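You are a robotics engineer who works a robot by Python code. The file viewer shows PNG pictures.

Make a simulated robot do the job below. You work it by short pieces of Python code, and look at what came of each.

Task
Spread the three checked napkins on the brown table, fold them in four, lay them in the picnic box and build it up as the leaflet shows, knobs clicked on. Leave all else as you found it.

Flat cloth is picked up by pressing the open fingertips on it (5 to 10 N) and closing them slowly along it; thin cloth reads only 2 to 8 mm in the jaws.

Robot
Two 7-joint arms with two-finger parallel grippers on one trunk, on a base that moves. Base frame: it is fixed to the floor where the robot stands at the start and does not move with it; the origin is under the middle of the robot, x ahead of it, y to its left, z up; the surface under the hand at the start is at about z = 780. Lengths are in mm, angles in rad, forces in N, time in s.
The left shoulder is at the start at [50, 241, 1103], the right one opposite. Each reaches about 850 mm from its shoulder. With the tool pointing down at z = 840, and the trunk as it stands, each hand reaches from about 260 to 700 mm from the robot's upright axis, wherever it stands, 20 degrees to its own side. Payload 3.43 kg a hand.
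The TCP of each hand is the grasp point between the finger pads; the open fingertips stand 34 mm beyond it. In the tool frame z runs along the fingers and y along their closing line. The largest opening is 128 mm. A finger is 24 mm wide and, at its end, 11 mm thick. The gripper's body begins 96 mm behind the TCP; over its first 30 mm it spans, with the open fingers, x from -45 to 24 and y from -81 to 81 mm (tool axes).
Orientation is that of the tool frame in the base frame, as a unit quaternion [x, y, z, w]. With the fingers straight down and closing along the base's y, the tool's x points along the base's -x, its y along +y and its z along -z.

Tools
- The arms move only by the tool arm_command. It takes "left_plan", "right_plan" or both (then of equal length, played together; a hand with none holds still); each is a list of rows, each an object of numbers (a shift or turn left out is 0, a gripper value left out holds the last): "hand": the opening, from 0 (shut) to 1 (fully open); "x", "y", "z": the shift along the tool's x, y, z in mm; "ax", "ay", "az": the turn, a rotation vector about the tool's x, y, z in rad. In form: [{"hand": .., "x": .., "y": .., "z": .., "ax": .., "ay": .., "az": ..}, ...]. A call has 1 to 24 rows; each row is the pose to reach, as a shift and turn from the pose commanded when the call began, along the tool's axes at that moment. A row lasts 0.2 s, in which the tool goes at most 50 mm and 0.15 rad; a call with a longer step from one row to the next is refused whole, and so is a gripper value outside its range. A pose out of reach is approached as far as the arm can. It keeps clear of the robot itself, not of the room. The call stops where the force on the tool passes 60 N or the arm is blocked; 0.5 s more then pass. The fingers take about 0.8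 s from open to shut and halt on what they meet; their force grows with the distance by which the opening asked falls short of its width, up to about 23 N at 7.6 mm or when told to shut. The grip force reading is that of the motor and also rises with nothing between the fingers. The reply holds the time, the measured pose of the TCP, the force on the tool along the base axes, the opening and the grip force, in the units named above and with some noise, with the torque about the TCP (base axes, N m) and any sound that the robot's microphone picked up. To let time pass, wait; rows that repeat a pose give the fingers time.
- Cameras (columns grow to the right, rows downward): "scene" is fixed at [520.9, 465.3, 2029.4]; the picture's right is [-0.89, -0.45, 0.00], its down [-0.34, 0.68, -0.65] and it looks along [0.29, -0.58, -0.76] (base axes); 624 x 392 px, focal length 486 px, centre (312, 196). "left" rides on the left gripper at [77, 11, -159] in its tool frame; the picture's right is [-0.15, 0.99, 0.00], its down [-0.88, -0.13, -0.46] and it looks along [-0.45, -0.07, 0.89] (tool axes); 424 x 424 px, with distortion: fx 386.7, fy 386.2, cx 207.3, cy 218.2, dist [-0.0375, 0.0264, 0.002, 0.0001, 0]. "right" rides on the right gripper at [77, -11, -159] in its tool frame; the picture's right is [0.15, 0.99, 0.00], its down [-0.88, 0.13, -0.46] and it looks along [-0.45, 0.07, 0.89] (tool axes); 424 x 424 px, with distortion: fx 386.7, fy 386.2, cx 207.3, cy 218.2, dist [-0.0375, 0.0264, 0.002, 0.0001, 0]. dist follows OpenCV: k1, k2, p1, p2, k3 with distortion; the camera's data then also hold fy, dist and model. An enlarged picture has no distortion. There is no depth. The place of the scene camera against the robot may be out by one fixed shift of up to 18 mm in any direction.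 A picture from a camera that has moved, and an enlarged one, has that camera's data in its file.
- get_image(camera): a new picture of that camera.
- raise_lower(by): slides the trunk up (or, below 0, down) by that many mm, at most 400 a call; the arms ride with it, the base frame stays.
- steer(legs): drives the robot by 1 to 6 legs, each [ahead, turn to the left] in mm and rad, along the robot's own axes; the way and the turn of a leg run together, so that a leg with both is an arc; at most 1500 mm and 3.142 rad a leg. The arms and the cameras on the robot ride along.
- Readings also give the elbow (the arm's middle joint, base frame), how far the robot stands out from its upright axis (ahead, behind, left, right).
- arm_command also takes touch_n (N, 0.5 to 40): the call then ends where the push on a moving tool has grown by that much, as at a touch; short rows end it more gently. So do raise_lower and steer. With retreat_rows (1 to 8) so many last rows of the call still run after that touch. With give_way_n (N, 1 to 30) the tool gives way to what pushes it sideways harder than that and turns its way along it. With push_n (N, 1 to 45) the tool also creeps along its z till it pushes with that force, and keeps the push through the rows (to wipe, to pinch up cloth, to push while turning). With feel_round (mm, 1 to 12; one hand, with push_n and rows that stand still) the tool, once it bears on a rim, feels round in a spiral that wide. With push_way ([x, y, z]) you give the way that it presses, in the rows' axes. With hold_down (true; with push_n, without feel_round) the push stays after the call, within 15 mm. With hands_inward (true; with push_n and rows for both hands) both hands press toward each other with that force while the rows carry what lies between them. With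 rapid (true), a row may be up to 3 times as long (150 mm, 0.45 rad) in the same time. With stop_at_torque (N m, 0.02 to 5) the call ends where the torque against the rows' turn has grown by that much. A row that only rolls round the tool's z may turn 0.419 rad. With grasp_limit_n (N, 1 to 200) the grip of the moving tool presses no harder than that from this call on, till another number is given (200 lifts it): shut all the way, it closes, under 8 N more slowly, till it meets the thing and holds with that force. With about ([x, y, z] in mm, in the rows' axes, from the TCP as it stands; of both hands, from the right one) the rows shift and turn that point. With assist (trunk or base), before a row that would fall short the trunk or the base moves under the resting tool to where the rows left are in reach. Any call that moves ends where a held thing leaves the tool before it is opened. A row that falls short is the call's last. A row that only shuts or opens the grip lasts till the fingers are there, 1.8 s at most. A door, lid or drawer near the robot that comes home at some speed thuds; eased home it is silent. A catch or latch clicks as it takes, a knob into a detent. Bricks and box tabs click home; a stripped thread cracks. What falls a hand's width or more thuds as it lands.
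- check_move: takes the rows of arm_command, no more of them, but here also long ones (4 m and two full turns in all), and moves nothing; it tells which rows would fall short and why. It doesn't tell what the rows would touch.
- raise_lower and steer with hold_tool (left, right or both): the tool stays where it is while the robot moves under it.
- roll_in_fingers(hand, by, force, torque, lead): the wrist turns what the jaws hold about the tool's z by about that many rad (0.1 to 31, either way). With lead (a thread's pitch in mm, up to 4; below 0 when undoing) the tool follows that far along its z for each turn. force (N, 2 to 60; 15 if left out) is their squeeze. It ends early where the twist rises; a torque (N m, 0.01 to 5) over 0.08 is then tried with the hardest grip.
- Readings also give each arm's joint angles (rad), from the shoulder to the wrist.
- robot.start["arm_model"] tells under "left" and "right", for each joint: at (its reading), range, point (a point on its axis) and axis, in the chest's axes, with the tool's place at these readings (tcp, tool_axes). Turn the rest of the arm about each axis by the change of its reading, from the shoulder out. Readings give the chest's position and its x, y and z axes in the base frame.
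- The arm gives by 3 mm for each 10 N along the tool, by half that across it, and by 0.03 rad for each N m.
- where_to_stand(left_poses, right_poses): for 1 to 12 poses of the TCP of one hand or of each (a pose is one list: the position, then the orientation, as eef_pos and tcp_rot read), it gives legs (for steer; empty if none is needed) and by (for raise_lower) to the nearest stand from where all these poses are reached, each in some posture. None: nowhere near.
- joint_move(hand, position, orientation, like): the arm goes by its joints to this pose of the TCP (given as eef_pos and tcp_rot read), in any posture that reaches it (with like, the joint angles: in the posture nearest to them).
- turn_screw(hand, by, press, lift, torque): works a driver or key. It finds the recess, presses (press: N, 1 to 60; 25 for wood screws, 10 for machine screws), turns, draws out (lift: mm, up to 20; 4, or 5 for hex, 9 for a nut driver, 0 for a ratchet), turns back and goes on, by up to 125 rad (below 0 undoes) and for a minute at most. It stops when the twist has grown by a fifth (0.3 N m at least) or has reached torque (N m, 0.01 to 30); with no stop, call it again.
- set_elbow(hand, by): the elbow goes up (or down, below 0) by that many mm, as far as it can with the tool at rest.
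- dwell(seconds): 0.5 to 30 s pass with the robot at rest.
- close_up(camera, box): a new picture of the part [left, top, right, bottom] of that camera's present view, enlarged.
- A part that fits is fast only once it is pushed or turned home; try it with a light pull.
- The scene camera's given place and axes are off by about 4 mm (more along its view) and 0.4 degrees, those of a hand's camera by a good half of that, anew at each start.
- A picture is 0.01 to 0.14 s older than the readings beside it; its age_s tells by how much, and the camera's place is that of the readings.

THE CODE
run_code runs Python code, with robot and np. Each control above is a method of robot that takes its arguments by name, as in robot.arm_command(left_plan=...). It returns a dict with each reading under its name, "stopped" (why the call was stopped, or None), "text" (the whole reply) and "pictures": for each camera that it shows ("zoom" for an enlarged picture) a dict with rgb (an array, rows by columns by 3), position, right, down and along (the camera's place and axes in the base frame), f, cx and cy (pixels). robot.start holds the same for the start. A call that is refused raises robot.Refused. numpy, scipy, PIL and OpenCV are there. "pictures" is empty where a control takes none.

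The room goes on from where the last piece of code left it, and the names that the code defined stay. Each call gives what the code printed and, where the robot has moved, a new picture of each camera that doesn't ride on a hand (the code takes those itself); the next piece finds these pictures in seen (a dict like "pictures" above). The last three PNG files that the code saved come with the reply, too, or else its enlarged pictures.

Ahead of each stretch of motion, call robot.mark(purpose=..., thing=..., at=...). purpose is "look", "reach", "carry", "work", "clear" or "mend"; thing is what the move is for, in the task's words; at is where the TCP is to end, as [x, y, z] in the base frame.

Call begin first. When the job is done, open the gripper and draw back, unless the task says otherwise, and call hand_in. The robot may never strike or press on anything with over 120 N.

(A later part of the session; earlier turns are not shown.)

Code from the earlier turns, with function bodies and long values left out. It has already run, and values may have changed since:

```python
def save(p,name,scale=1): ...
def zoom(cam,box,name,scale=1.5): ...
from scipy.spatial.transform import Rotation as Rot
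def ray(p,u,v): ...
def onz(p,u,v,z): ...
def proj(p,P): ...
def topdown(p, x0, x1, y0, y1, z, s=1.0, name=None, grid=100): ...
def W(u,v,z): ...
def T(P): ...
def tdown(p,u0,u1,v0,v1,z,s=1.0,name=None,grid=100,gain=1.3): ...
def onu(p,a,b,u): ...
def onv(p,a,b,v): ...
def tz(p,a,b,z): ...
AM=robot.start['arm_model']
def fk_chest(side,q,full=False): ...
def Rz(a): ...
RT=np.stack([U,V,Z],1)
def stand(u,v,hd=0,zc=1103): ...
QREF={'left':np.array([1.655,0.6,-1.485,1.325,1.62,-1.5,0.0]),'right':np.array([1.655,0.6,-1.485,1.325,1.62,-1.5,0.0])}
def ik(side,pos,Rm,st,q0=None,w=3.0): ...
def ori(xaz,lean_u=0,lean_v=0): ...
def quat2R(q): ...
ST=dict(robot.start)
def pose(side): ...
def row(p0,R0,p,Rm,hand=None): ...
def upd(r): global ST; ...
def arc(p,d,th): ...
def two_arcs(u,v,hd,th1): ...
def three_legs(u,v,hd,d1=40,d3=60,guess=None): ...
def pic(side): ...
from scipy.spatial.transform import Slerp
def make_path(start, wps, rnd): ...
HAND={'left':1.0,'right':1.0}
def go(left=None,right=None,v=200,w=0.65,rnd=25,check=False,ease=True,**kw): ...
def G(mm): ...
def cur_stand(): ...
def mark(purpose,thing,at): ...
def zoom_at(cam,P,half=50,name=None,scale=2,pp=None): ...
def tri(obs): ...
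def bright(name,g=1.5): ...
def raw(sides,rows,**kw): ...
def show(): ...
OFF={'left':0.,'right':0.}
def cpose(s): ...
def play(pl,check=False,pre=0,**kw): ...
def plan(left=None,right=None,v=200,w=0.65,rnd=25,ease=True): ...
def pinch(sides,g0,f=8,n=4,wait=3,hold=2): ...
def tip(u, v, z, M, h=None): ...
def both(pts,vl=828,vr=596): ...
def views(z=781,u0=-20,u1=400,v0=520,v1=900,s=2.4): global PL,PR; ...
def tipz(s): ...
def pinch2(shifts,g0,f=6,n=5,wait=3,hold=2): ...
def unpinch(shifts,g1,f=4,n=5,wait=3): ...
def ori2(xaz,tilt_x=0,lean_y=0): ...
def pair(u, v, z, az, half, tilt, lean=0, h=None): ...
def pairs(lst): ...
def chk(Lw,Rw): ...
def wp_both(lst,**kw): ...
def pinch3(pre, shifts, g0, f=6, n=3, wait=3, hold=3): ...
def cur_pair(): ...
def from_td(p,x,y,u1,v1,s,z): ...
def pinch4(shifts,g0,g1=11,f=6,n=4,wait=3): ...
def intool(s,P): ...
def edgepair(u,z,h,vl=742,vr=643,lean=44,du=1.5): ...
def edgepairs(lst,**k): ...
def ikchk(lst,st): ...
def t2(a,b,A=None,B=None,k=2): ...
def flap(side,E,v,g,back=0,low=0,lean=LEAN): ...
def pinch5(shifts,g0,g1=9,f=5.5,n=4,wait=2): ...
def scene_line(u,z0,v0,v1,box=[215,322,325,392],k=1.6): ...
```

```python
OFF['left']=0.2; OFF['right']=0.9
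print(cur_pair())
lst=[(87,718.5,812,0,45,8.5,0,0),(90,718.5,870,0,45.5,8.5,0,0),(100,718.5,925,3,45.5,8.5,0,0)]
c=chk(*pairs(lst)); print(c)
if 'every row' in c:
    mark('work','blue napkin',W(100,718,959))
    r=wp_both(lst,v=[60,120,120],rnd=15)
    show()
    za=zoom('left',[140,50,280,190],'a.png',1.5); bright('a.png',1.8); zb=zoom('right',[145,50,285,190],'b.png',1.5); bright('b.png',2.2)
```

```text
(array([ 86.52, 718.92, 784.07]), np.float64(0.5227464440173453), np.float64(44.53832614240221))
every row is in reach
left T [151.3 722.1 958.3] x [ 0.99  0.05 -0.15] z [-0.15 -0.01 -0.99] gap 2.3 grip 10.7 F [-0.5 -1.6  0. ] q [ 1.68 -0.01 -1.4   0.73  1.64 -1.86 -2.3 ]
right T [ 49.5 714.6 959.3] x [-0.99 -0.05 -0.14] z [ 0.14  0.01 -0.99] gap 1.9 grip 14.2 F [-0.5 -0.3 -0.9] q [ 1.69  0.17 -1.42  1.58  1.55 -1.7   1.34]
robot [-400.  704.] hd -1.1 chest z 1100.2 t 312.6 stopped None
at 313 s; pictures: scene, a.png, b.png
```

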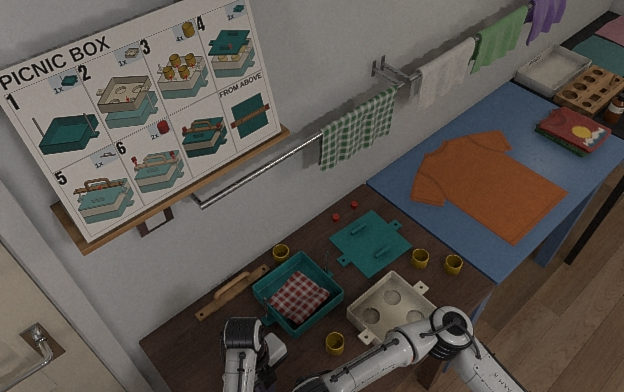

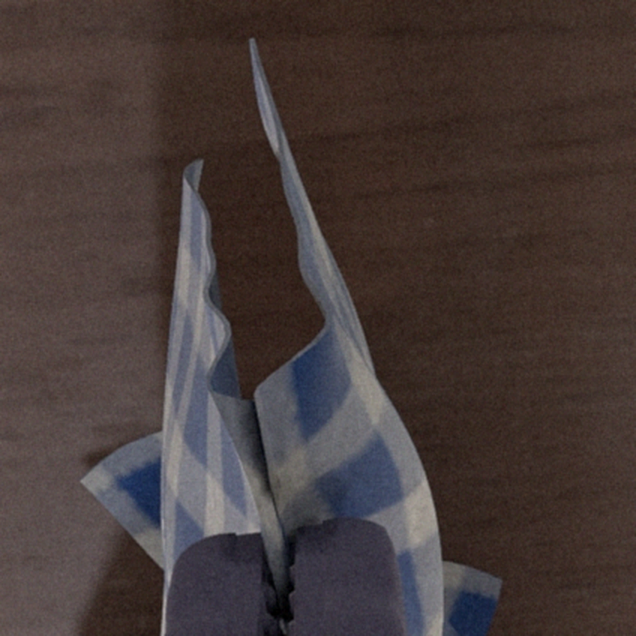

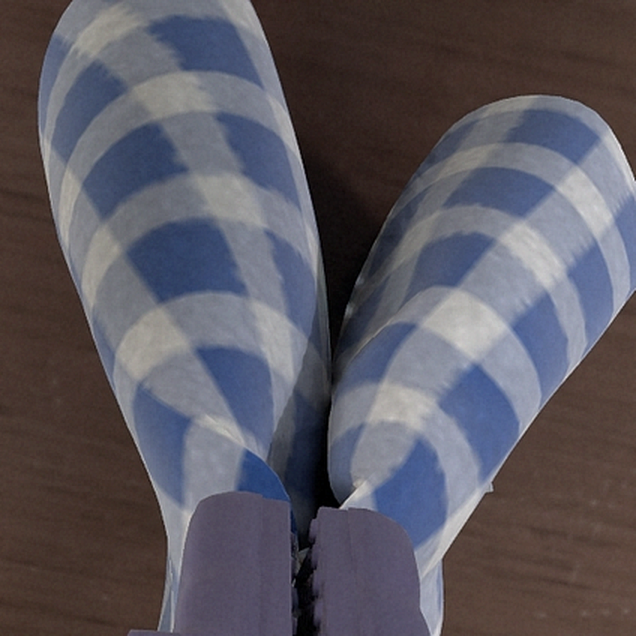

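```python
PL=pic('left'); PR=pic('right'); save(PL,'a.png',2); save(PR,'b.png',2); bright('a.png',1.7); bright('b.png',2.0)
zs=robot.close_up(camera='scene',box=[250,352,330,392])['pictures']['zoom']; save(zs,'c.png',1.4); bright('c.png',1.6)
for nm,x,y in(('innerL',80,480),('innerR',500,580),('outerR',252,40),('outerL',200,160)):
    print(nm,[tz(za,x/1.5,y/1.5,z_).round() for z_ in(781,800,830)])
```

```text
innerL [array([ 95., 769., 781.]), array([104., 766., 800.]), array([119., 761., 830.])]
innerR [array([ 62., 684., 781.]), array([ 73., 686., 800.]), array([ 91., 689., 830.])]
outerR [array([176., 724., 781.]), array([181., 724., 800.]), array([188., 723., 830.])]
outerL [array([156., 736., 781.]), array([162., 735., 800.]), array([171., 733., 830.])]
at 314 s; pictures: a.png, b.png, c.png
```

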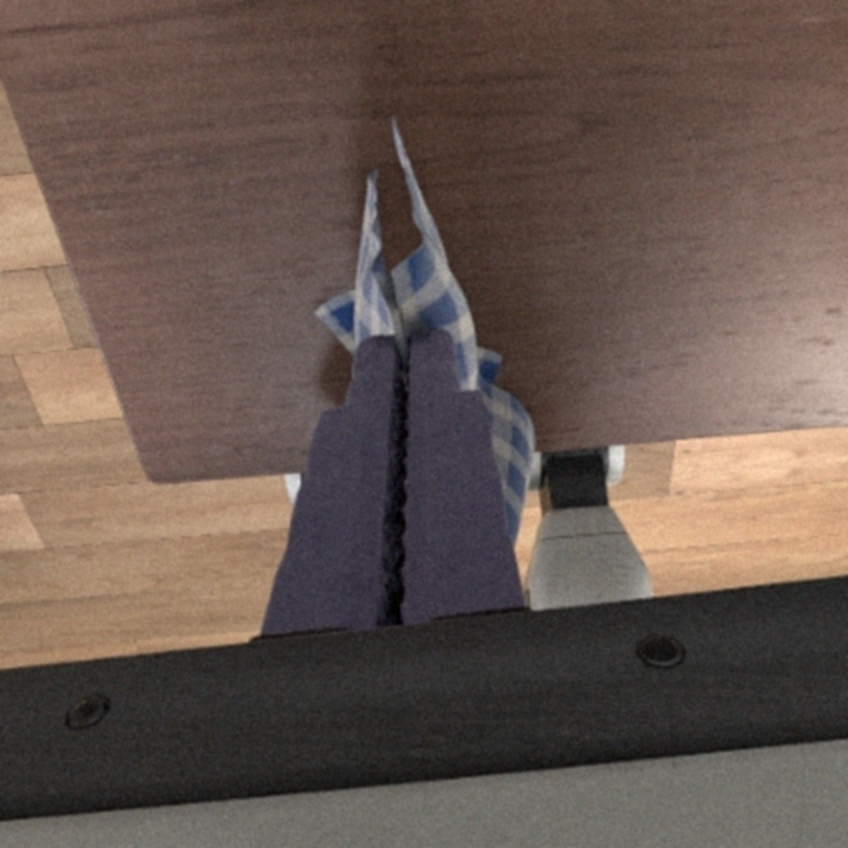

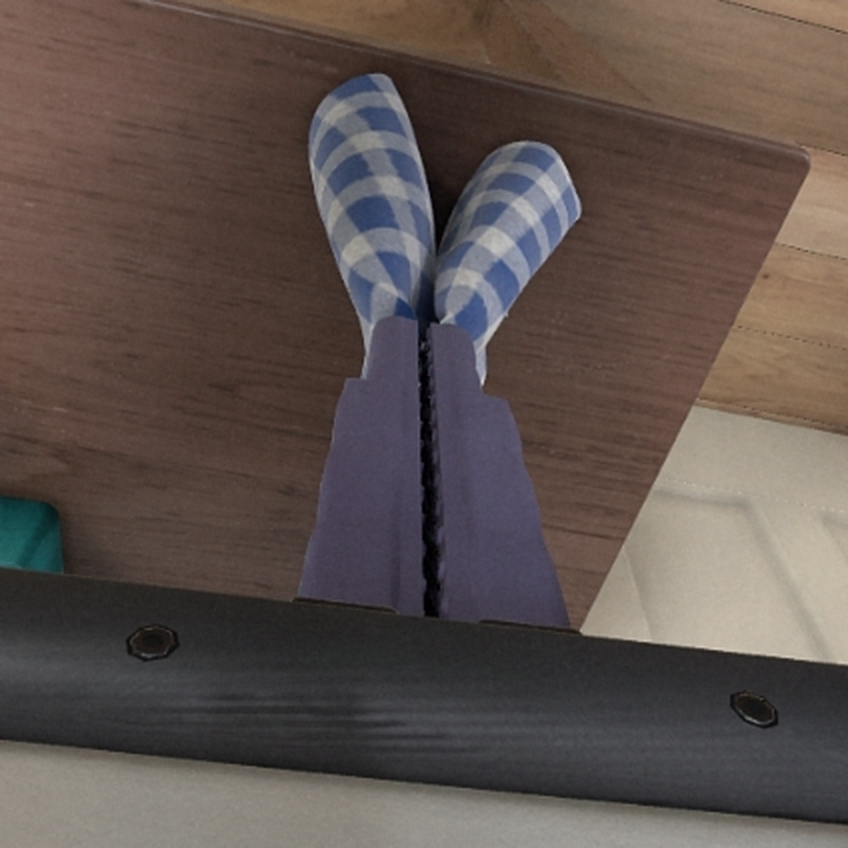

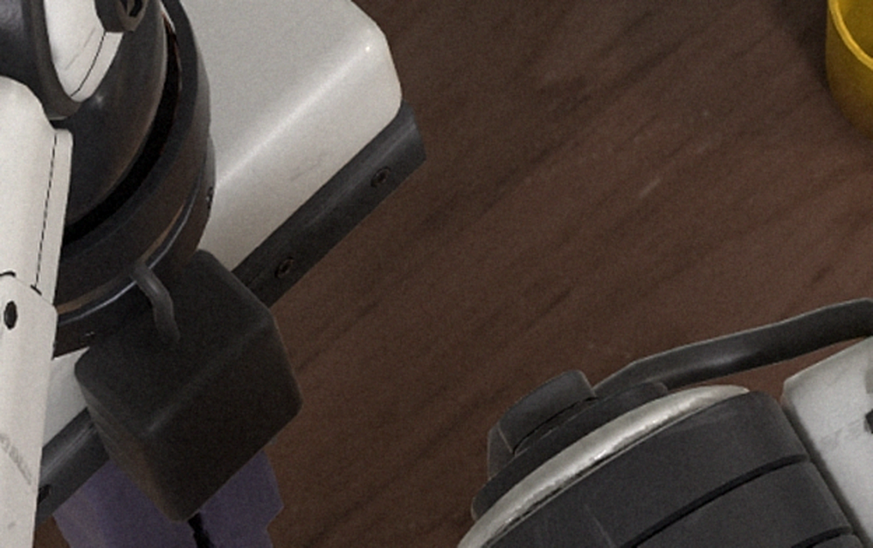

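```python
print(np.round(AM['left']['range'],2).tolist()); print(np.round(AM['right']['range'],2).tolist())
print('L corner',tri([(za,80/1.5,480/1.5),(zb,492/1.5,487/1.5)]))
for nm,x,y in (('coneR',370,75),('coneL',535,143),('coneL2',580,210)):
    print(nm,[tz(PR,x/2,y/2,z_).round() for z_ in(785,805,825)])
def frame(zd,xd):
    z=np.array(zd,float); z/=np.linalg.norm(z); x=np.array(xd,float); x-=z*(x@z); x/=np.linalg.norm(x); return RT@np.stack([x,np.cross(z,x),z],1)
def dirv(az,el=0): a,e_=np.radians([az,el]); return np.array([np.cos(a)*np.cos(e_),np.sin(a)*np.cos(e_),np.sin(e_)])
st=cur_stand()
def ikq(side,wp,q0=None):
    q,e_,pts=ik(side,wp[0],wp[1],st,q0=ST[side+'_joint angles'] if q0 is None else q0); print(side,round(e_,1),q.round(2),'elbow',pts[3].round(),'wrist',pts[5].round()); return q
q=None
for az in(45,90,135,180,215):
    q=ikq('left',tip(150,720,1075,ori(az,25,-10)),q)
for az in(20,35,50,65):
    ikq('right',tip(140,715,940,frame(dirv(az,0),[0,0,1])),QREF['right'])
    ikq('right',tip(140,715,940,frame(dirv(az,0),[0,0,-1])),QREF['right'])
```

```text
[[-1.15, 2.97], [-0.4, 2.57], [-2.57, 2.57], [0.03, 2.51], [-2.86, 2.86], [-2.01, 2.01], [-3.0, 3.0]]
[[-1.15, 2.97], [-0.4, 2.57], [-2.57, 2.57], [0.03, 2.51], [-2.86, 2.86], [-2.01, 2.01], [-3.0, 3.0]]
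L corner (array([ 98.06, 766.48, 787.39]), [1.5, 1.5])
coneR [array([ 11., 687., 785.]), array([  8., 688., 805.]), array([  4., 688., 825.])]
coneL [array([ 23., 756., 785.]), array([ 19., 752., 805.]), array([ 14., 749., 825.])]
coneL2 [array([ 46., 783., 785.]), array([ 40., 777., 805.]), array([ 34., 772., 825.])]
left 0.0 [ 1.8   0.32 -1.18  1.49  1.42 -1.72 -1.22] elbow [ -55. 1017. 1177.] wrist [  38.  767. 1316.]
left 0.0 [ 1.77  0.31 -1.14  1.49  1.38 -1.75 -0.44] elbow [ -52. 1013. 1169.] wrist [  38.  767. 1316.]
left 0.0 [ 1.74  0.29 -1.09  1.49  1.34 -1.79  0.34] elbow [ -50. 1009. 1161.] wrist [  38.  767. 1316.]
left 0.0 [ 1.7   0.27 -1.03  1.49  1.29 -1.83  1.11] elbow [ -46. 1003. 1150.] wrist [  38.  767. 1316.]
left 0.0 [ 1.67  0.25 -0.98  1.49  1.25 -1.87  1.71] elbow [ -44.  997. 1141.] wrist [  38.  767. 1316.]
right 0.0 [ 1.92  0.01 -2.52  2.12 -0.11 -1.63 -0.6 ] elbow [ -58.  465. 1190.] wrist [-114.  623.  940.]
right 0.0 [ 0.96  0.51 -1.55  2.12 -0.59 -1.23  1.53] elbow [-128.  322.  940.] wrist [-114.  623.  940.]
right 0.0 [ 1.86  0.33 -2.52  2.12 -0.57 -1.29 -0.66] elbow [ -68.  367. 1170.] wrist [-81. 560. 940.]
right 0.0 [ 0.13  0.2  -0.51  2.12  0.24 -0.55  0.03] elbow [-299.  408.  799.] wrist [-81. 560. 940.]
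right 0.0 [ 0.12 -0.13 -0.09  2.    1.   -0.99  2.26] elbow [-298.  502.  798.] wrist [-34. 508. 940.]
right 0.0 [ 0.41  0.57 -0.7   2.    0.84 -0.32 -0.1 ] elbow [-237.  301.  861.] wrist [-34. 508. 940.]
right 0.0 [ 0.89  0.8  -1.19  1.79  2.81 -0.25  1.42] elbow [-176.  249.  960.] wrist [ 26. 470. 940.]
right 0.0 [ 0.51  0.57 -0.64  1.79  1.86 -0.53 -1.03] elbow [-214.  300.  875.] wrist [ 26. 470. 940.]
at 314 s; pictures: none, as the robot has not moved
```

```python
pr,Rr=pose('right'); pl_,Rl=pose('left')
Lw=[tip(147,721,930,ori2(3,8.5,0),0),tip(150,722,985,ori(20,0,0),0),tip(152,724,1050,ori(90,14,-6),0),tip(152,724,1075,ori(160,22,-10),0),tip(152,724,1075,ori(220,22,-10),0)]
Rw=[tip(52,716,928,ori2(183,8.5,0),G(30)),tip(25,700,955,frame(dirv(5,-70),dirv(185,-20)),G(40)),tip(25,670,955,frame(dirv(25,-45),dirv(205,-45)),G(50)),tip(45,645,950,frame(dirv(40,-18),[0,0,-1]),G(50)),tip(62,635,945,frame(dirv(45,0),[0,0,-1]),G(50))]
print(chk(Lw,Rw))
q=ST['right_joint angles']
for w_ in Rw: q=ikq('right',w_,q)
```

```text
left hand would fall short: row 5 (row 5: joint 7 at its end (1 is at the shoulder); short by 1.0 mm and 1.658 rad; the last pose is in reach with the trunk moved by -50.0 mm; with assist the robot looks for a place from which the rows are in reach)
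right hand would fall short: row 4, 5 (row 4: joint 4 at its end (1 is at the shoulder); short by 33.0 mm and 0.419 rad; another posture of the arm reaches the last pose; with assist the robot looks for a place from which the rows are in reach)
right 0.0 [ 1.69  0.16 -1.42  1.59  1.55 -1.71  1.35] elbow [ -50.  425. 1141.] wrist [  12.  714. 1195.]
right 0.0 [ 1.75  0.26 -1.39  1.91  1.46 -1.72  1.53] elbow [ -57.  396. 1158.] wrist [ -67.  692. 1209.]
right 0.0 [ 1.66  0.61 -1.45  2.44  0.98 -1.47  1.4 ] elbow [ -95.  294. 1126.] wrist [-148.  589. 1146.]
right 23.2 [ 1.09  1.11 -1.39  2.46  0.2  -0.66  1.14] elbow [-220.  190. 1031.] wrist [-127.  475. 1026.]
right 0.0 [ 0.22  1.02 -0.72  2.34 -0.31 -0.21  1.19] elbow [-308.  203.  934.] wrist [-129.  444.  945.]
at 314 s; pictures: scene
```

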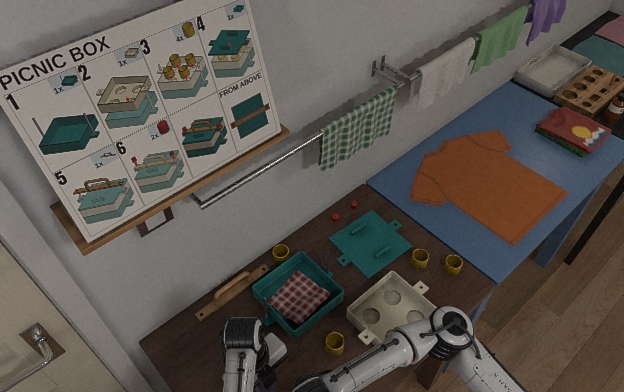

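```python
def sw(az,el): # fingers toward azimuth az, el below level; camera underneath
    return frame(dirv(az,el),dirv(az,el-90))
Lw=[tip(147,721,930,ori2(3,8.5,0),0),tip(165,730,990,ori(15,4,-4),0),tip(185,735,1070,ori(75,20,-10),0),tip(195,728,1105,ori(130,30,-12),0)]
Rw=[tip(52,716,928,ori2(183,8.5,0),G(30)),tip(40,675,950,sw(22,-76),G(40)),tip(65,640,965,sw(45,-55),G(50)),tip(95,622,975,sw(56,-30),G(50))]
Lw2=[tip(195,724,1105,ori(175,30,-12),0),tip(195,724,1105,ori(232,30,-12),0)]
Rw2=[tip(108,620,975,sw(56,-14),G(50)),tip(117,620,975,sw(56,0),G(50))]
print(chk(Lw,Rw)); print(chk(None,Rw+Rw2))
q=ST['right_joint angles']
for w_ in Rw+Rw2: q=ikq('right',w_,q)
q=ST['left_joint angles']
for w_ in Lw+Lw2: q=ikq('left',w_,q)
```

```text
every row is in reach
every row is in reach
right 0.0 [ 1.69  0.16 -1.42  1.59  1.55 -1.71  1.35] elbow [ -50.  425. 1141.] wrist [  12.  714. 1195.]
right 0.0 [ 1.7   0.37 -1.35  1.84  1.54 -1.68  1.07] elbow [ -64.  361. 1142.] wrist [ -21.  651. 1212.]
right 0.0 [ 1.56  0.78 -1.25  2.13  1.41 -1.32  0.57] elbow [-125.  253. 1104.] wrist [ -44.  530. 1186.]
right 0.0 [ 1.28  1.11 -1.2   2.17  1.48 -0.69  0.05] elbow [-211.  188. 1063.] wrist [ -36.  428. 1110.]
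right 0.0 [ 1.05  1.18 -1.18  2.14  1.62 -0.27 -0.27] elbow [-239.  179. 1039.] wrist [ -39.  403. 1040.]
right 0.0 [ 0.4   0.94 -0.58  2.05  2.   -0.32 -0.96] elbow [-270.  214.  931.] wrist [-34. 396. 975.]
left 0.0 [ 1.69 -0.02 -1.4   0.72  1.64 -1.87 -2.3 ] elbow [ -40.  911. 1140.] wrist [ 187.  723. 1197.]
left 0.0 [ 1.77  0.14 -1.35  1.01  1.59 -1.79 -1.97] elbow [ -44.  962. 1165.] wrist [ 146.  749. 1259.]
left 0.0 [ 1.84  0.28 -1.25  1.25  1.5  -1.69 -0.87] elbow [ -55. 1006. 1187.] wrist [  94.  782. 1320.]
left 0.0 [ 1.84  0.32 -1.18  1.37  1.37 -1.64  0.13] elbow [ -58. 1017. 1186.] wrist [  63.  784. 1334.]
left 0.0 [ 1.81  0.29 -1.14  1.36  1.33 -1.67  0.91] elbow [ -54. 1010. 1179.] wrist [  63.  780. 1334.]
left 0.0 [ 1.76  0.27 -1.06  1.36  1.27 -1.72  1.89] elbow [ -50. 1003. 1167.] wrist [  63.  780. 1334.]
at 314 s; pictures: scene
```

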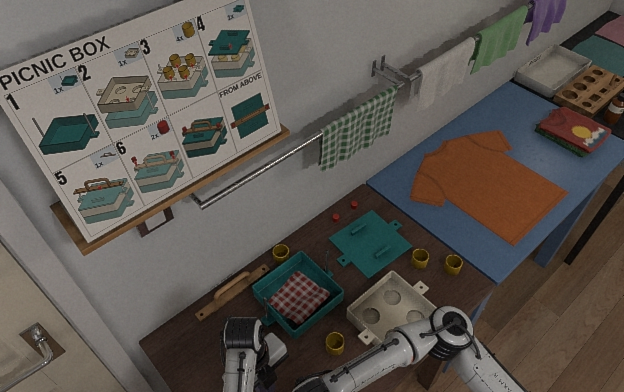

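```python
mark('mend','blue napkin',W(195,724,1135))
r=go(Lw,Rw,v=[9,160,200,200],w=0.66,rnd=10)
if not r['stopped']:
    r=go(Lw2,Rw2,v=200,w=0.68,rnd=10)
show()
PL=pic('left'); PR=pic('right'); save(PL,'a.png',2); save(PR,'b.png',2); bright('a.png',1.5); bright('b.png',1.6)
zs=zoom_at('scene',W(195,715,960),55,'c.png',1.4); bright('c.png',1.5)
```

```text
left T [ 178.3  730.6 1133.4] x [-0.62 -0.77 -0.17] z [ 0.49 -0.21 -0.85] gap 2.2 grip 10.3 F [ 0.1 -2.7 -0.4] q [ 1.82  0.3  -1.17  1.37  1.35 -1.65  1.91]
right T [ 98.6 591.7 975.4] x [-0.  0. -1.] z [ 0.56  0.83 -0.  ] gap 49.6 grip 0.1 F [-2.8 -0.5 -0.4] q [ 0.47  0.99 -0.67  2.04  2.14 -0.27 -1.07]
robot [-400.  704.] hd -1.1 chest z 1101.7 t 322.2 stopped None
at 324 s; pictures: scene, a.png, b.png, c.png
```

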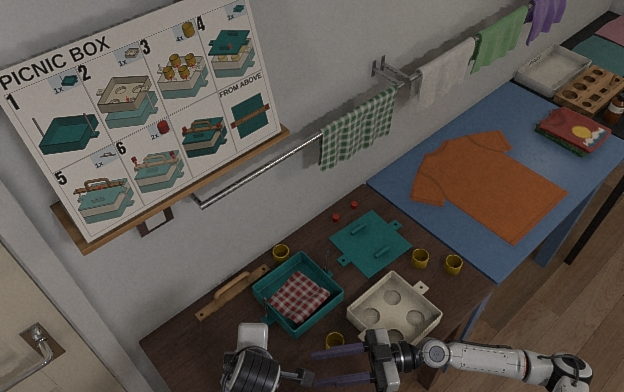

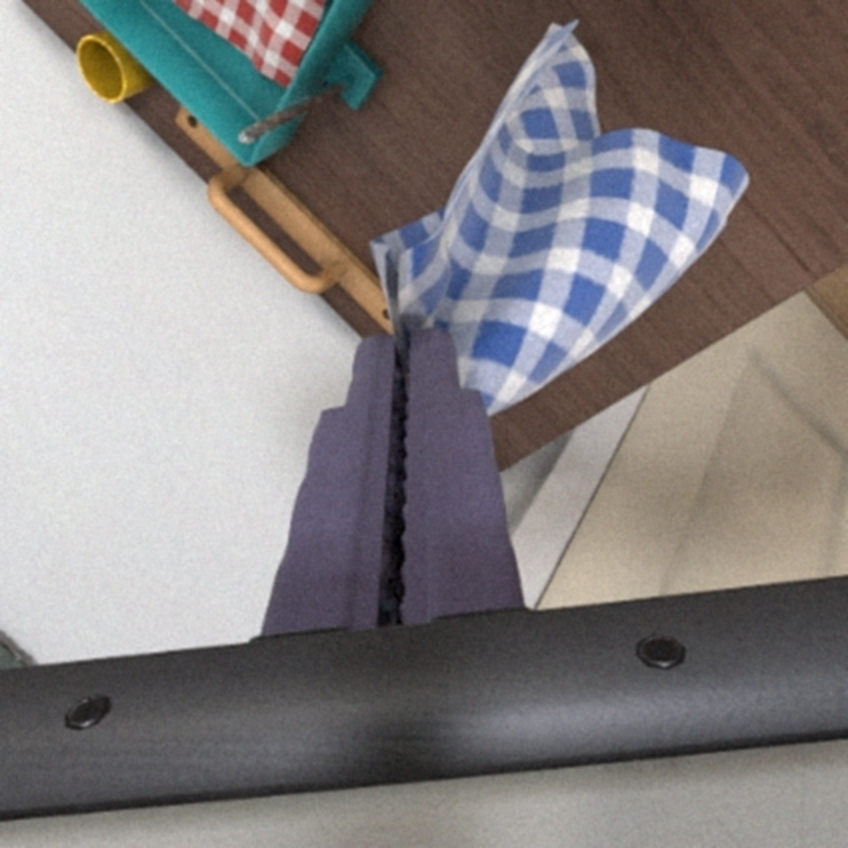

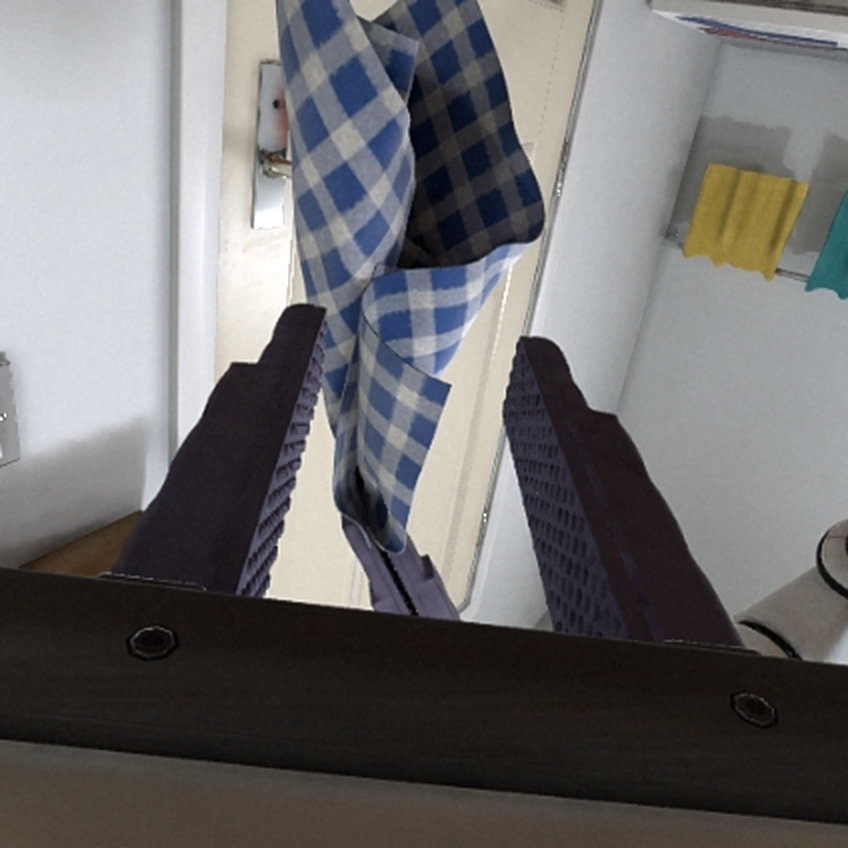

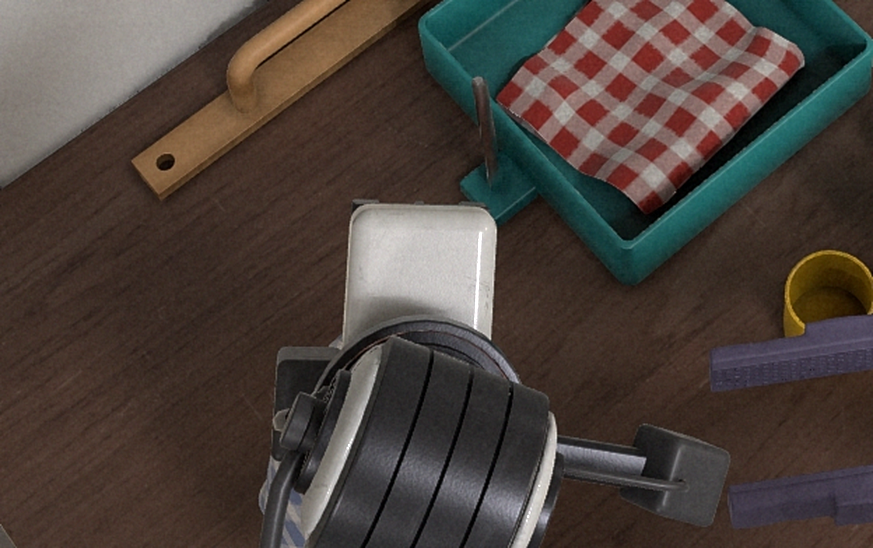

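```python
za=zoom('left',[230,0,330,100],'a.png',1.6); bright('a.png',1.5)
zb=zoom('right',[135,110,295,300],'b.png',1.8); bright('b.png',1.7)
zc=zoom('right',[120,0,290,150],'c.png',1.5); bright('c.png',1.7)
for a in((555,22),(580,20),(372,242),(748,178)):
    for b in((450,383),(418,42),(375,265),(542,238)):
        P,e_=t2(a,b)
        if e_[0]<8: print(a,b,P.round(),e_)
```

```text
(555, 22) (450, 383) [ 144.  686. 1009.] [3.5, 3.5]
(555, 22) (375, 265) [168. 676. 968.] [4.3, 4.3]
(580, 20) (450, 383) [ 141.  689. 1009.] [0.1, 0.1]
(580, 20) (418, 42) [178. 682. 900.] [6.6, 6.6]
(748, 178) (542, 238) [151. 765. 965.] [1.1, 1.1]
at 324 s; pictures: a.png, b.png, c.png
```

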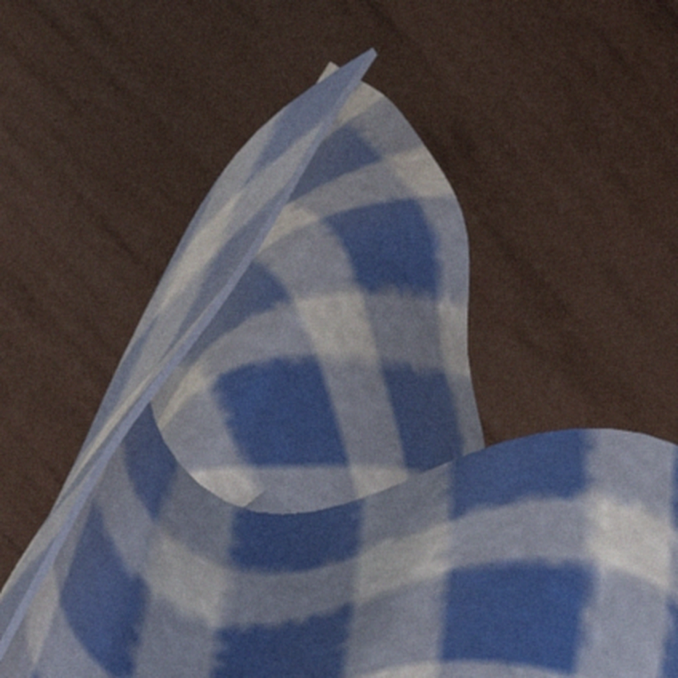

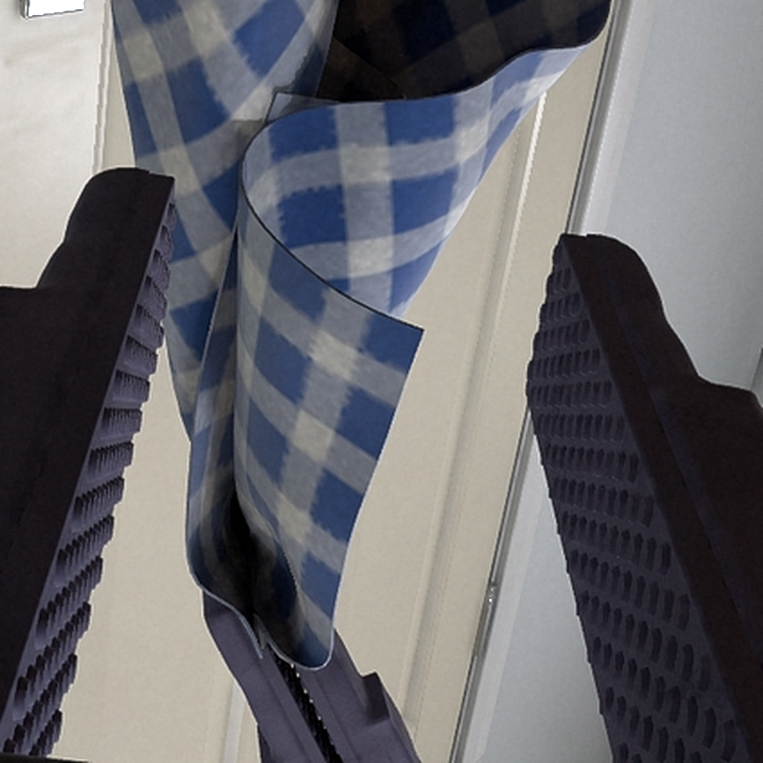

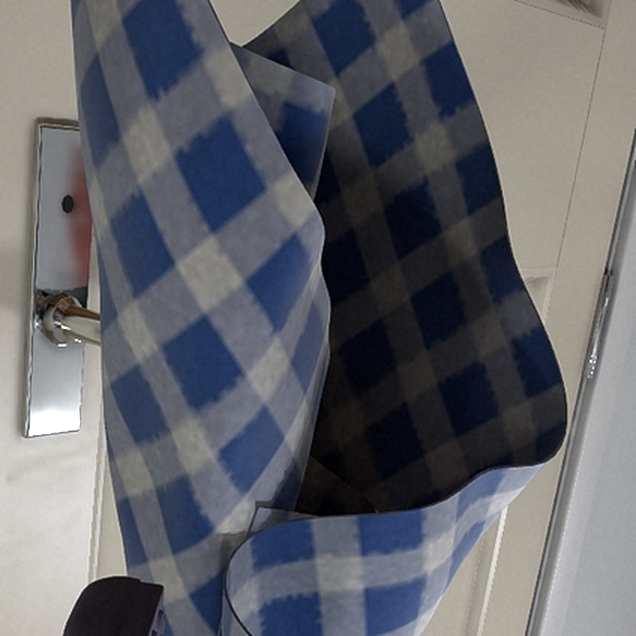

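```python
C0,e_=tri([(za,375/1.6,50/1.6),(zb,424/1.8,330/1.8)]); print(C0.round(1),e_)
def hit(p,x,y,P0,n):
    o,d=ray(p,x,y); o=T(o); d=RT.T@d; return o+d*((P0-o)@n)/(d@n)
o,d1=ray(za,375/1.6,50/1.6); _,d2=ray(za,165/1.6,330/1.6)
n_=RT.T@np.cross(d1,d2); n_/=np.linalg.norm(n_); print('normal',n_.round(2))
for x,y in((395,425),(365,510),(335,620),(380,313),(320,283),(270,235),(243,175)):
    P=hit(zb,x/1.8,y/1.8,C0,n_); print((x,y),P.round(),(P-C0).round(),round(np.linalg.norm(P-C0)), (proj(za,W(*P))*1.6).round())
print('B corner?',tri([(PL,372/2,242/2),(zb,275/1.8,93/1.8)]))
print('bend',tri([(za,155/1.6,410/1.6),(zb,245/1.8,170/1.8)]))
```

```text
[ 141.2  686.6 1008.5] [1.3, 1.3]
normal [ 0.05 -0.99  0.13]
(395, 425) [ 144.  689. 1030.] [ 3.  3. 22.] 22 [304. 162.]
(365, 510) [ 149.  693. 1053.] [ 8.  6. 44.] 45 [187. 319.]
(335, 620) [ 154.  697. 1084.] [13. 10. 75.] 77 [ 16. 547.]
(380, 313) [ 150.  687. 1008.] [ 9.  0. -1.] 9 [331. 125.]
(320, 283) [ 164.  687. 1007.] [23.  1. -2.] 23 [239. 246.]
(270, 235) [ 177.  687. 1001.] [36.  1. -7.] 36 [179. 325.]
(243, 175) [184. 686. 991.] [ 43.  -0. -18.] 46 [168. 339.]
B corner? (array([ 225.22,  704.97, 1005.86]), [34.4, 34.4])
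bend (array([188.55, 691.21, 992.64]), [1.3, 1.3])
at 324 s; pictures: none, as the robot has not moved
```

```python
pl_,Rl=pose('left'); tl=T(pl_+34*Rl[:,2]); print(tl)
Lw=[tip(*tl,Rz(np.radians(35))@Rl,0)]
g=np.array([190,679,1022.]); d=dirv(47,-8)
Rw=[tip(*(g-62*d),sw(47,-8),G(44))]
c=chk(Lw,Rw); print(c); ikq('right',Rw[0]); ikq('left',Lw[0])
if 'every row' in c:
    mark('mend','blue napkin',Rw[0][0])
    r=go(Lw,Rw,v=80,w=0.45)
    show()
    PL=pic('left'); PR=pic('right'); save(PR,'c.png',2); bright('c.png',1.6)
    za=zoom('left',[230,0,330,100],'a.png',1.6); bright('a.png',1.5)
    zb=zoom('right',[135,70,295,230],'b.png',1.6); bright('b.png',1.7)
```

```text
[ 194.93  723.57 1104.59]
every row is in reach
right 0.0 [ 0.55  0.7  -0.42  2.16  1.04 -0.75  0.02] elbow [-216.  264.  904.] wrist [ -34.  439. 1068.]
left 0.0 [ 1.91  0.08 -1.28  1.19  1.21 -1.85  2.49] elbow [ -56.  944. 1209.] wrist [  55.  694. 1333.]
left T [ 176.9  720.3 1133.4] x [-0.07 -0.98 -0.17] z [ 0.52  0.11 -0.85] gap 2.2 grip 10.7 F [-2.2 -1.   0.6] q [ 1.91  0.09 -1.29  1.2   1.22 -1.84  2.49]
right T [ 124.7  609.8 1034.6] x [-0.09 -0.1  -0.99] z [ 0.68  0.72 -0.13] gap 43.6 grip 0.1 F [-1.5 -0.5 -1. ] q [ 1.92  1.04 -2.11  2.16  2.59  0.28 -0.96]
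robot [-400.  704.] hd -1.1 chest z 1101.6 t 325.9 stopped None
at 326 s; pictures: scene, c.png, a.png, b.png
```

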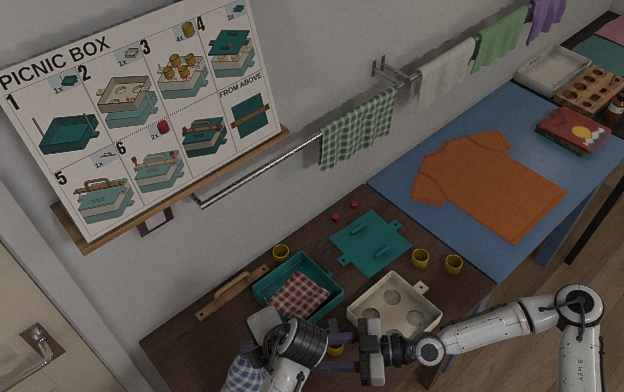

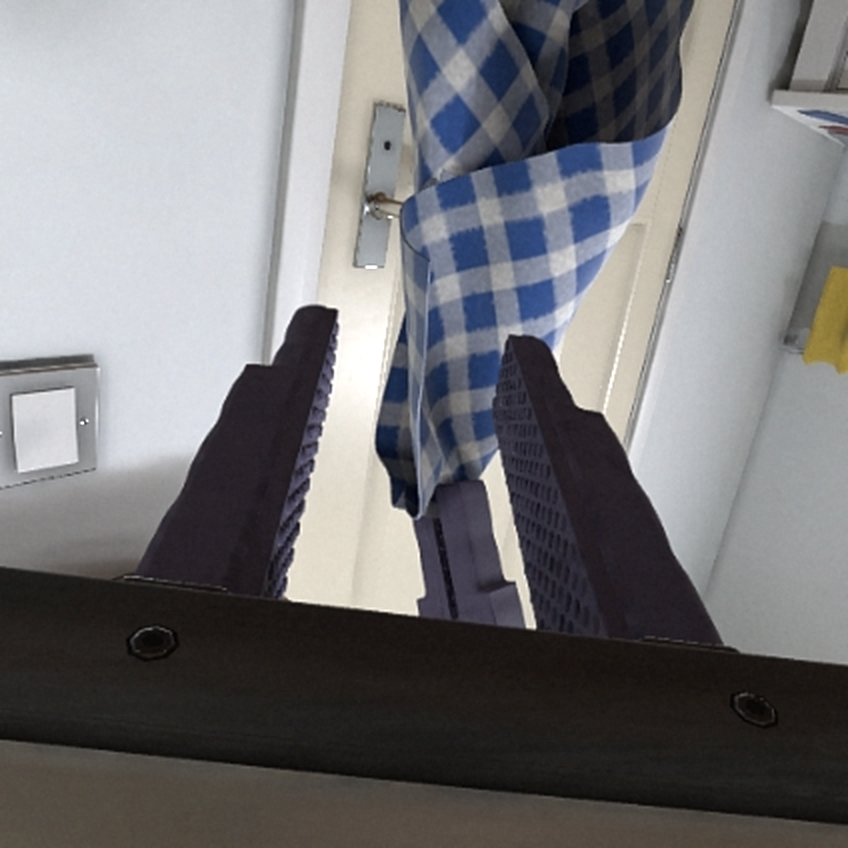

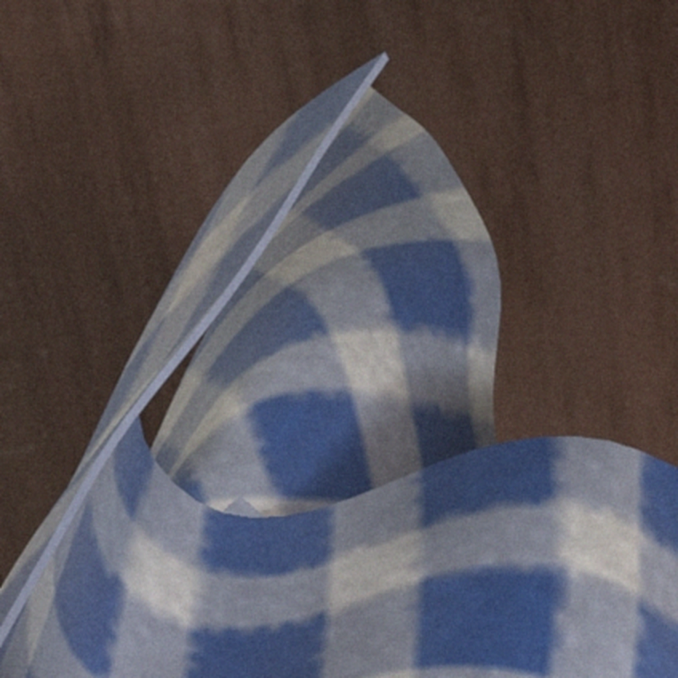

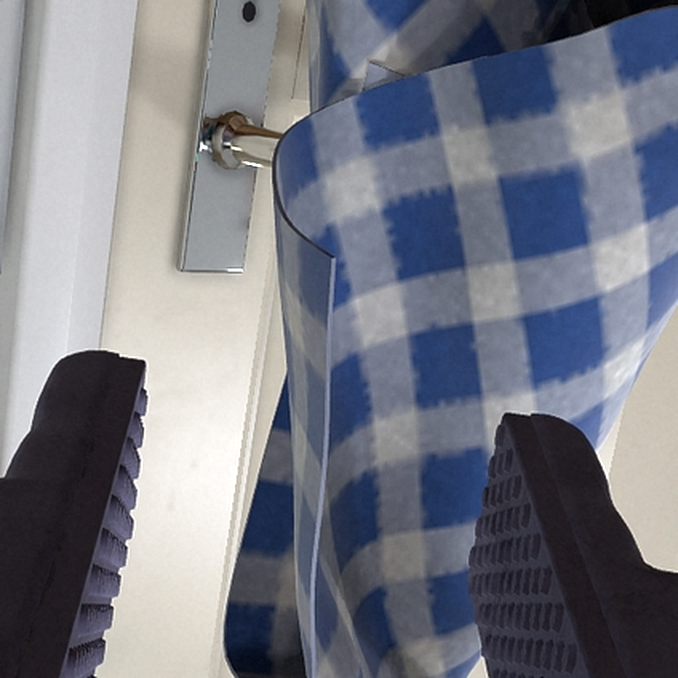

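```python
C0,e_=tri([(za,386/1.6,54/1.6),(zb,333/1.6,258/1.6)]); print(C0.round(1),e_)
Bd,e_=tri([(za,140/1.6,415/1.6),(zb,277/1.6,165/1.6)]); print('bend',Bd.round(1),e_)
Ed,e_=tri([(za,258/1.6,248/1.6),(zb,324/1.6,440/1.6)]); print('edge',Ed.round(1),e_)
d=dirv(47,-8); g=C0+np.array([0,0,11.])+25*dirv(41,0)+np.array([1.5,2,0])
print(g.round(1))
Rw=[tip(*g,sw(47,-8),G(40))]
c=chk(None,Rw); print(c)
if 'every row' in c:
    mark('mend','blue napkin',Rw[0][0])
    r=go(None,Rw,v=80)
    zb=zoom('right',[135,90,295,250],'b.png',1.6); bright('b.png',1.7)
    PL=pic('left'); save(PL,'a.png',2); bright('a.png',1.4)
    show()
```

```text
[ 172.8  663.3 1006.7] [0.1, 0.1]
bend [209.8 691.2 997.6] [1.6, 1.6]
edge [ 175.4  671.2 1035.3] [0.3, 0.3]
[ 193.1  681.7 1017.7]
every row is in reach
left T [ 176.8  720.2 1133.4] x [-0.07 -0.98 -0.17] z [ 0.52  0.11 -0.85] gap 2.2 grip 10.7 F [-2.3 -1.1  0.8] q [ 1.91  0.09 -1.29  1.2   1.22 -1.84  2.49]
right T [ 169.5  657.  1023.1] x [-0.1  -0.1  -0.99] z [ 0.67  0.72 -0.14] gap 40.6 grip 0.0 F [-2.  -2.  -1.1] q [ 1.84  0.81 -2.05  1.98  2.61  0.32 -0.91]
robot [-400.  704.] hd -1.1 chest z 1101.6 t 328.0 stopped None
at 328 s; pictures: scene, b.png, a.png
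```

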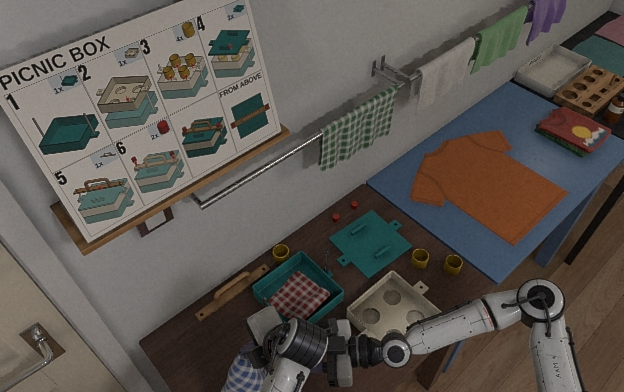

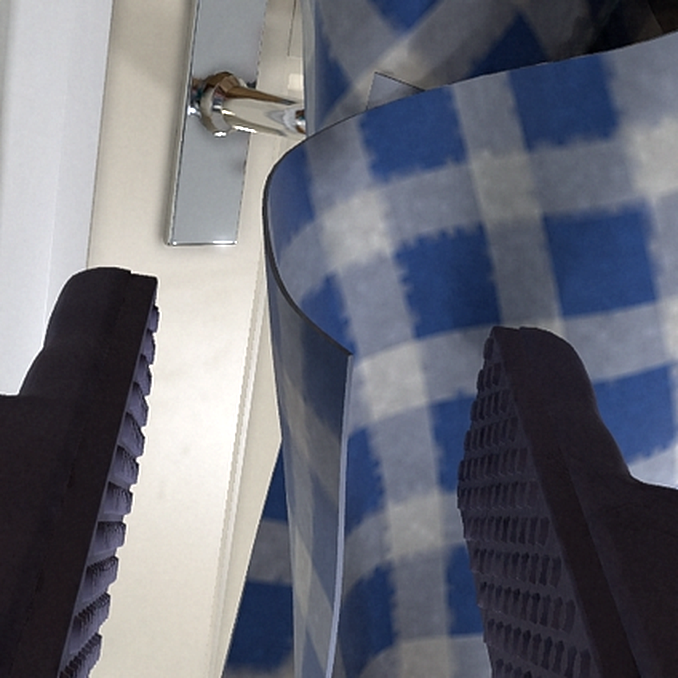

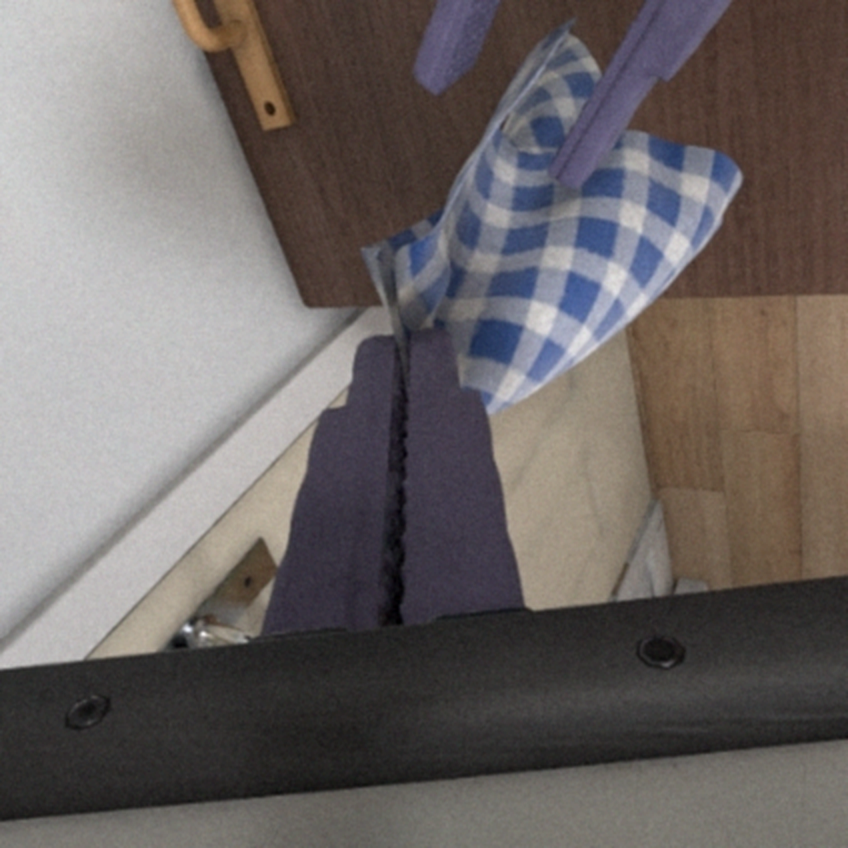

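```python
r=raw(['right'],[{'hand':0.}])
show()
pl_,Rl=pose('left'); tl=T(pl_+34*Rl[:,2]); pr,Rr=pose('right'); tr=T(pr+34*Rr[:,2])
zl=RT.T@Rl[:,2]
Lw=[tip(*(tl-3*zl),Rl,G(30)),tip(*(tl-45*zl+np.array([0,25,0])),Rl,G(40)),tip(150,810,1130,ori(215,25,-20),G(50)),tip(140,830,1085,ori(165,22,-32),G(50))]
Rw=[tip(*tr,Rr,0),tip(tr[0],tr[1]-25,tr[2]+10,sw(45,-14),0),tip(195,640,1110,Slerp([0,1],Rot.from_matrix([sw(45,-14),ori(-90,62)]))(0.4).as_matrix(),0),tip(200,640,1180,Slerp([0,1],Rot.from_matrix([sw(45,-14),ori(-90,62)]))(0.75).as_matrix(),0)]
Lw2=[tip(128,820,1020,sw(-50,-35),G(50)),tip(120,800,985,sw(-52,-8),G(50))]
Rw2=[tip(200,645,1215,ori(-90,62),0),tip(200,650,1230,ori(-90,62),0)]
print(chk(Lw,Rw)); print(chk(None,Rw+Rw2))
q=ST['right_joint angles']
for w_ in Rw+Rw2: q=ikq('right',w_,q)
q=ST['left_joint angles']
for w_ in Lw+Lw2: q=ikq('left',w_,q)
zb=zoom('right',[135,90,295,250],'b.png',1.2); bright('b.png',1.7)
```

```text
left T [ 176.8  720.3 1133.3] x [-0.07 -0.98 -0.17] z [ 0.52  0.11 -0.85] gap 2.2 grip 10.2 F [-2.1 -1.1  0.8] q [ 1.91  0.09 -1.29  1.2   1.22 -1.84  2.49]
right T [ 169.5  657.  1023.1] x [-0.1  -0.1  -0.99] z [ 0.67  0.72 -0.14] gap 1.8 grip 23.4 F [-1.8 -2.  -1. ] q [ 1.84  0.81 -2.05  1.97  2.61  0.32 -0.91]
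robot [-400.  704.] hd -1.1 chest z 1101.6 t 328.7 stopped None
right hand would fall short: row 3, 4 (row 3: joint 3, 5 at its end (1 is at the shoulder); short by 45.0 mm and 0.297 rad; another posture of the arm reaches the last pose; with assist the robot looks for a place from which the rows are in reach)
right hand would fall short: row 3, 4, 5, 6 (row 3: joint 3, 5 at its end (1 is at the shoulder); short by 45.0 mm and 0.297 rad; the last pose is in reach with the trunk moved by 100.0 mm; with assist the robot looks for a place from which the rows are in reach)
right 0.0 [ 1.85  0.81 -2.06  1.98  2.61  0.32 -0.91] elbow [-139.  244. 1153.] wrist [  10.  486. 1056.]
right 0.0 [ 2.11  0.8  -2.26  2.    2.79  0.26 -0.92] elbow [-157.  246. 1205.] wrist [   7.  471. 1094.]
right 0.0 [ 2.37  0.7  -2.1   1.95  1.25 -0.55  0.47] elbow [-180.  270. 1272.] wrist [ -10.  516. 1235.]
right 0.0 [ 2.55  0.46 -2.06  1.77  1.48 -0.88  0.05] elbow [-189.  337. 1332.] wrist [ -25.  588. 1320.]
right 0.0 [ 2.63  0.27 -2.07  1.67  1.49 -1.05 -0.15] elbow [-199.  391. 1359.] wrist [ -38.  645. 1342.]
right 0.0 [ 2.63  0.26 -2.05  1.62  1.53 -1.07 -0.2 ] elbow [-200.  396. 1361.] wrist [ -38.  650. 1357.]
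left 0.0 [ 1.92  0.09 -1.28  1.2   1.22 -1.85  2.49] elbow [ -57.  945. 1212.] wrist [  53.  694. 1336.]
left 0.0 [ 1.98  0.14 -1.24  1.25  1.27 -1.92  2.48] elbow [ -65.  962. 1229.] wrist [  31.  715. 1371.]
left 0.0 [ 1.76  0.57 -0.96  1.52  1.54 -1.76  1.52] elbow [ -81. 1091. 1161.] wrist [  43.  902. 1360.]
left 0.0 [ 1.52  0.74 -0.83  1.63  1.66 -1.62  0.55] elbow [-104. 1137. 1101.] wrist [  54.  973. 1297.]
left 0.0 [ 1.13  1.04 -0.77  2.08  1.48 -1.08  0.1 ] elbow [-182. 1199. 1041.] wrist [ -14.  989. 1175.]
left 0.0 [ 0.65  1.2  -0.81  2.17  1.49 -0.21 -0.23] elbow [-255. 1225. 1008.] wrist [ -45. 1011. 1023.]
at 329 s; pictures: scene, b.png
```

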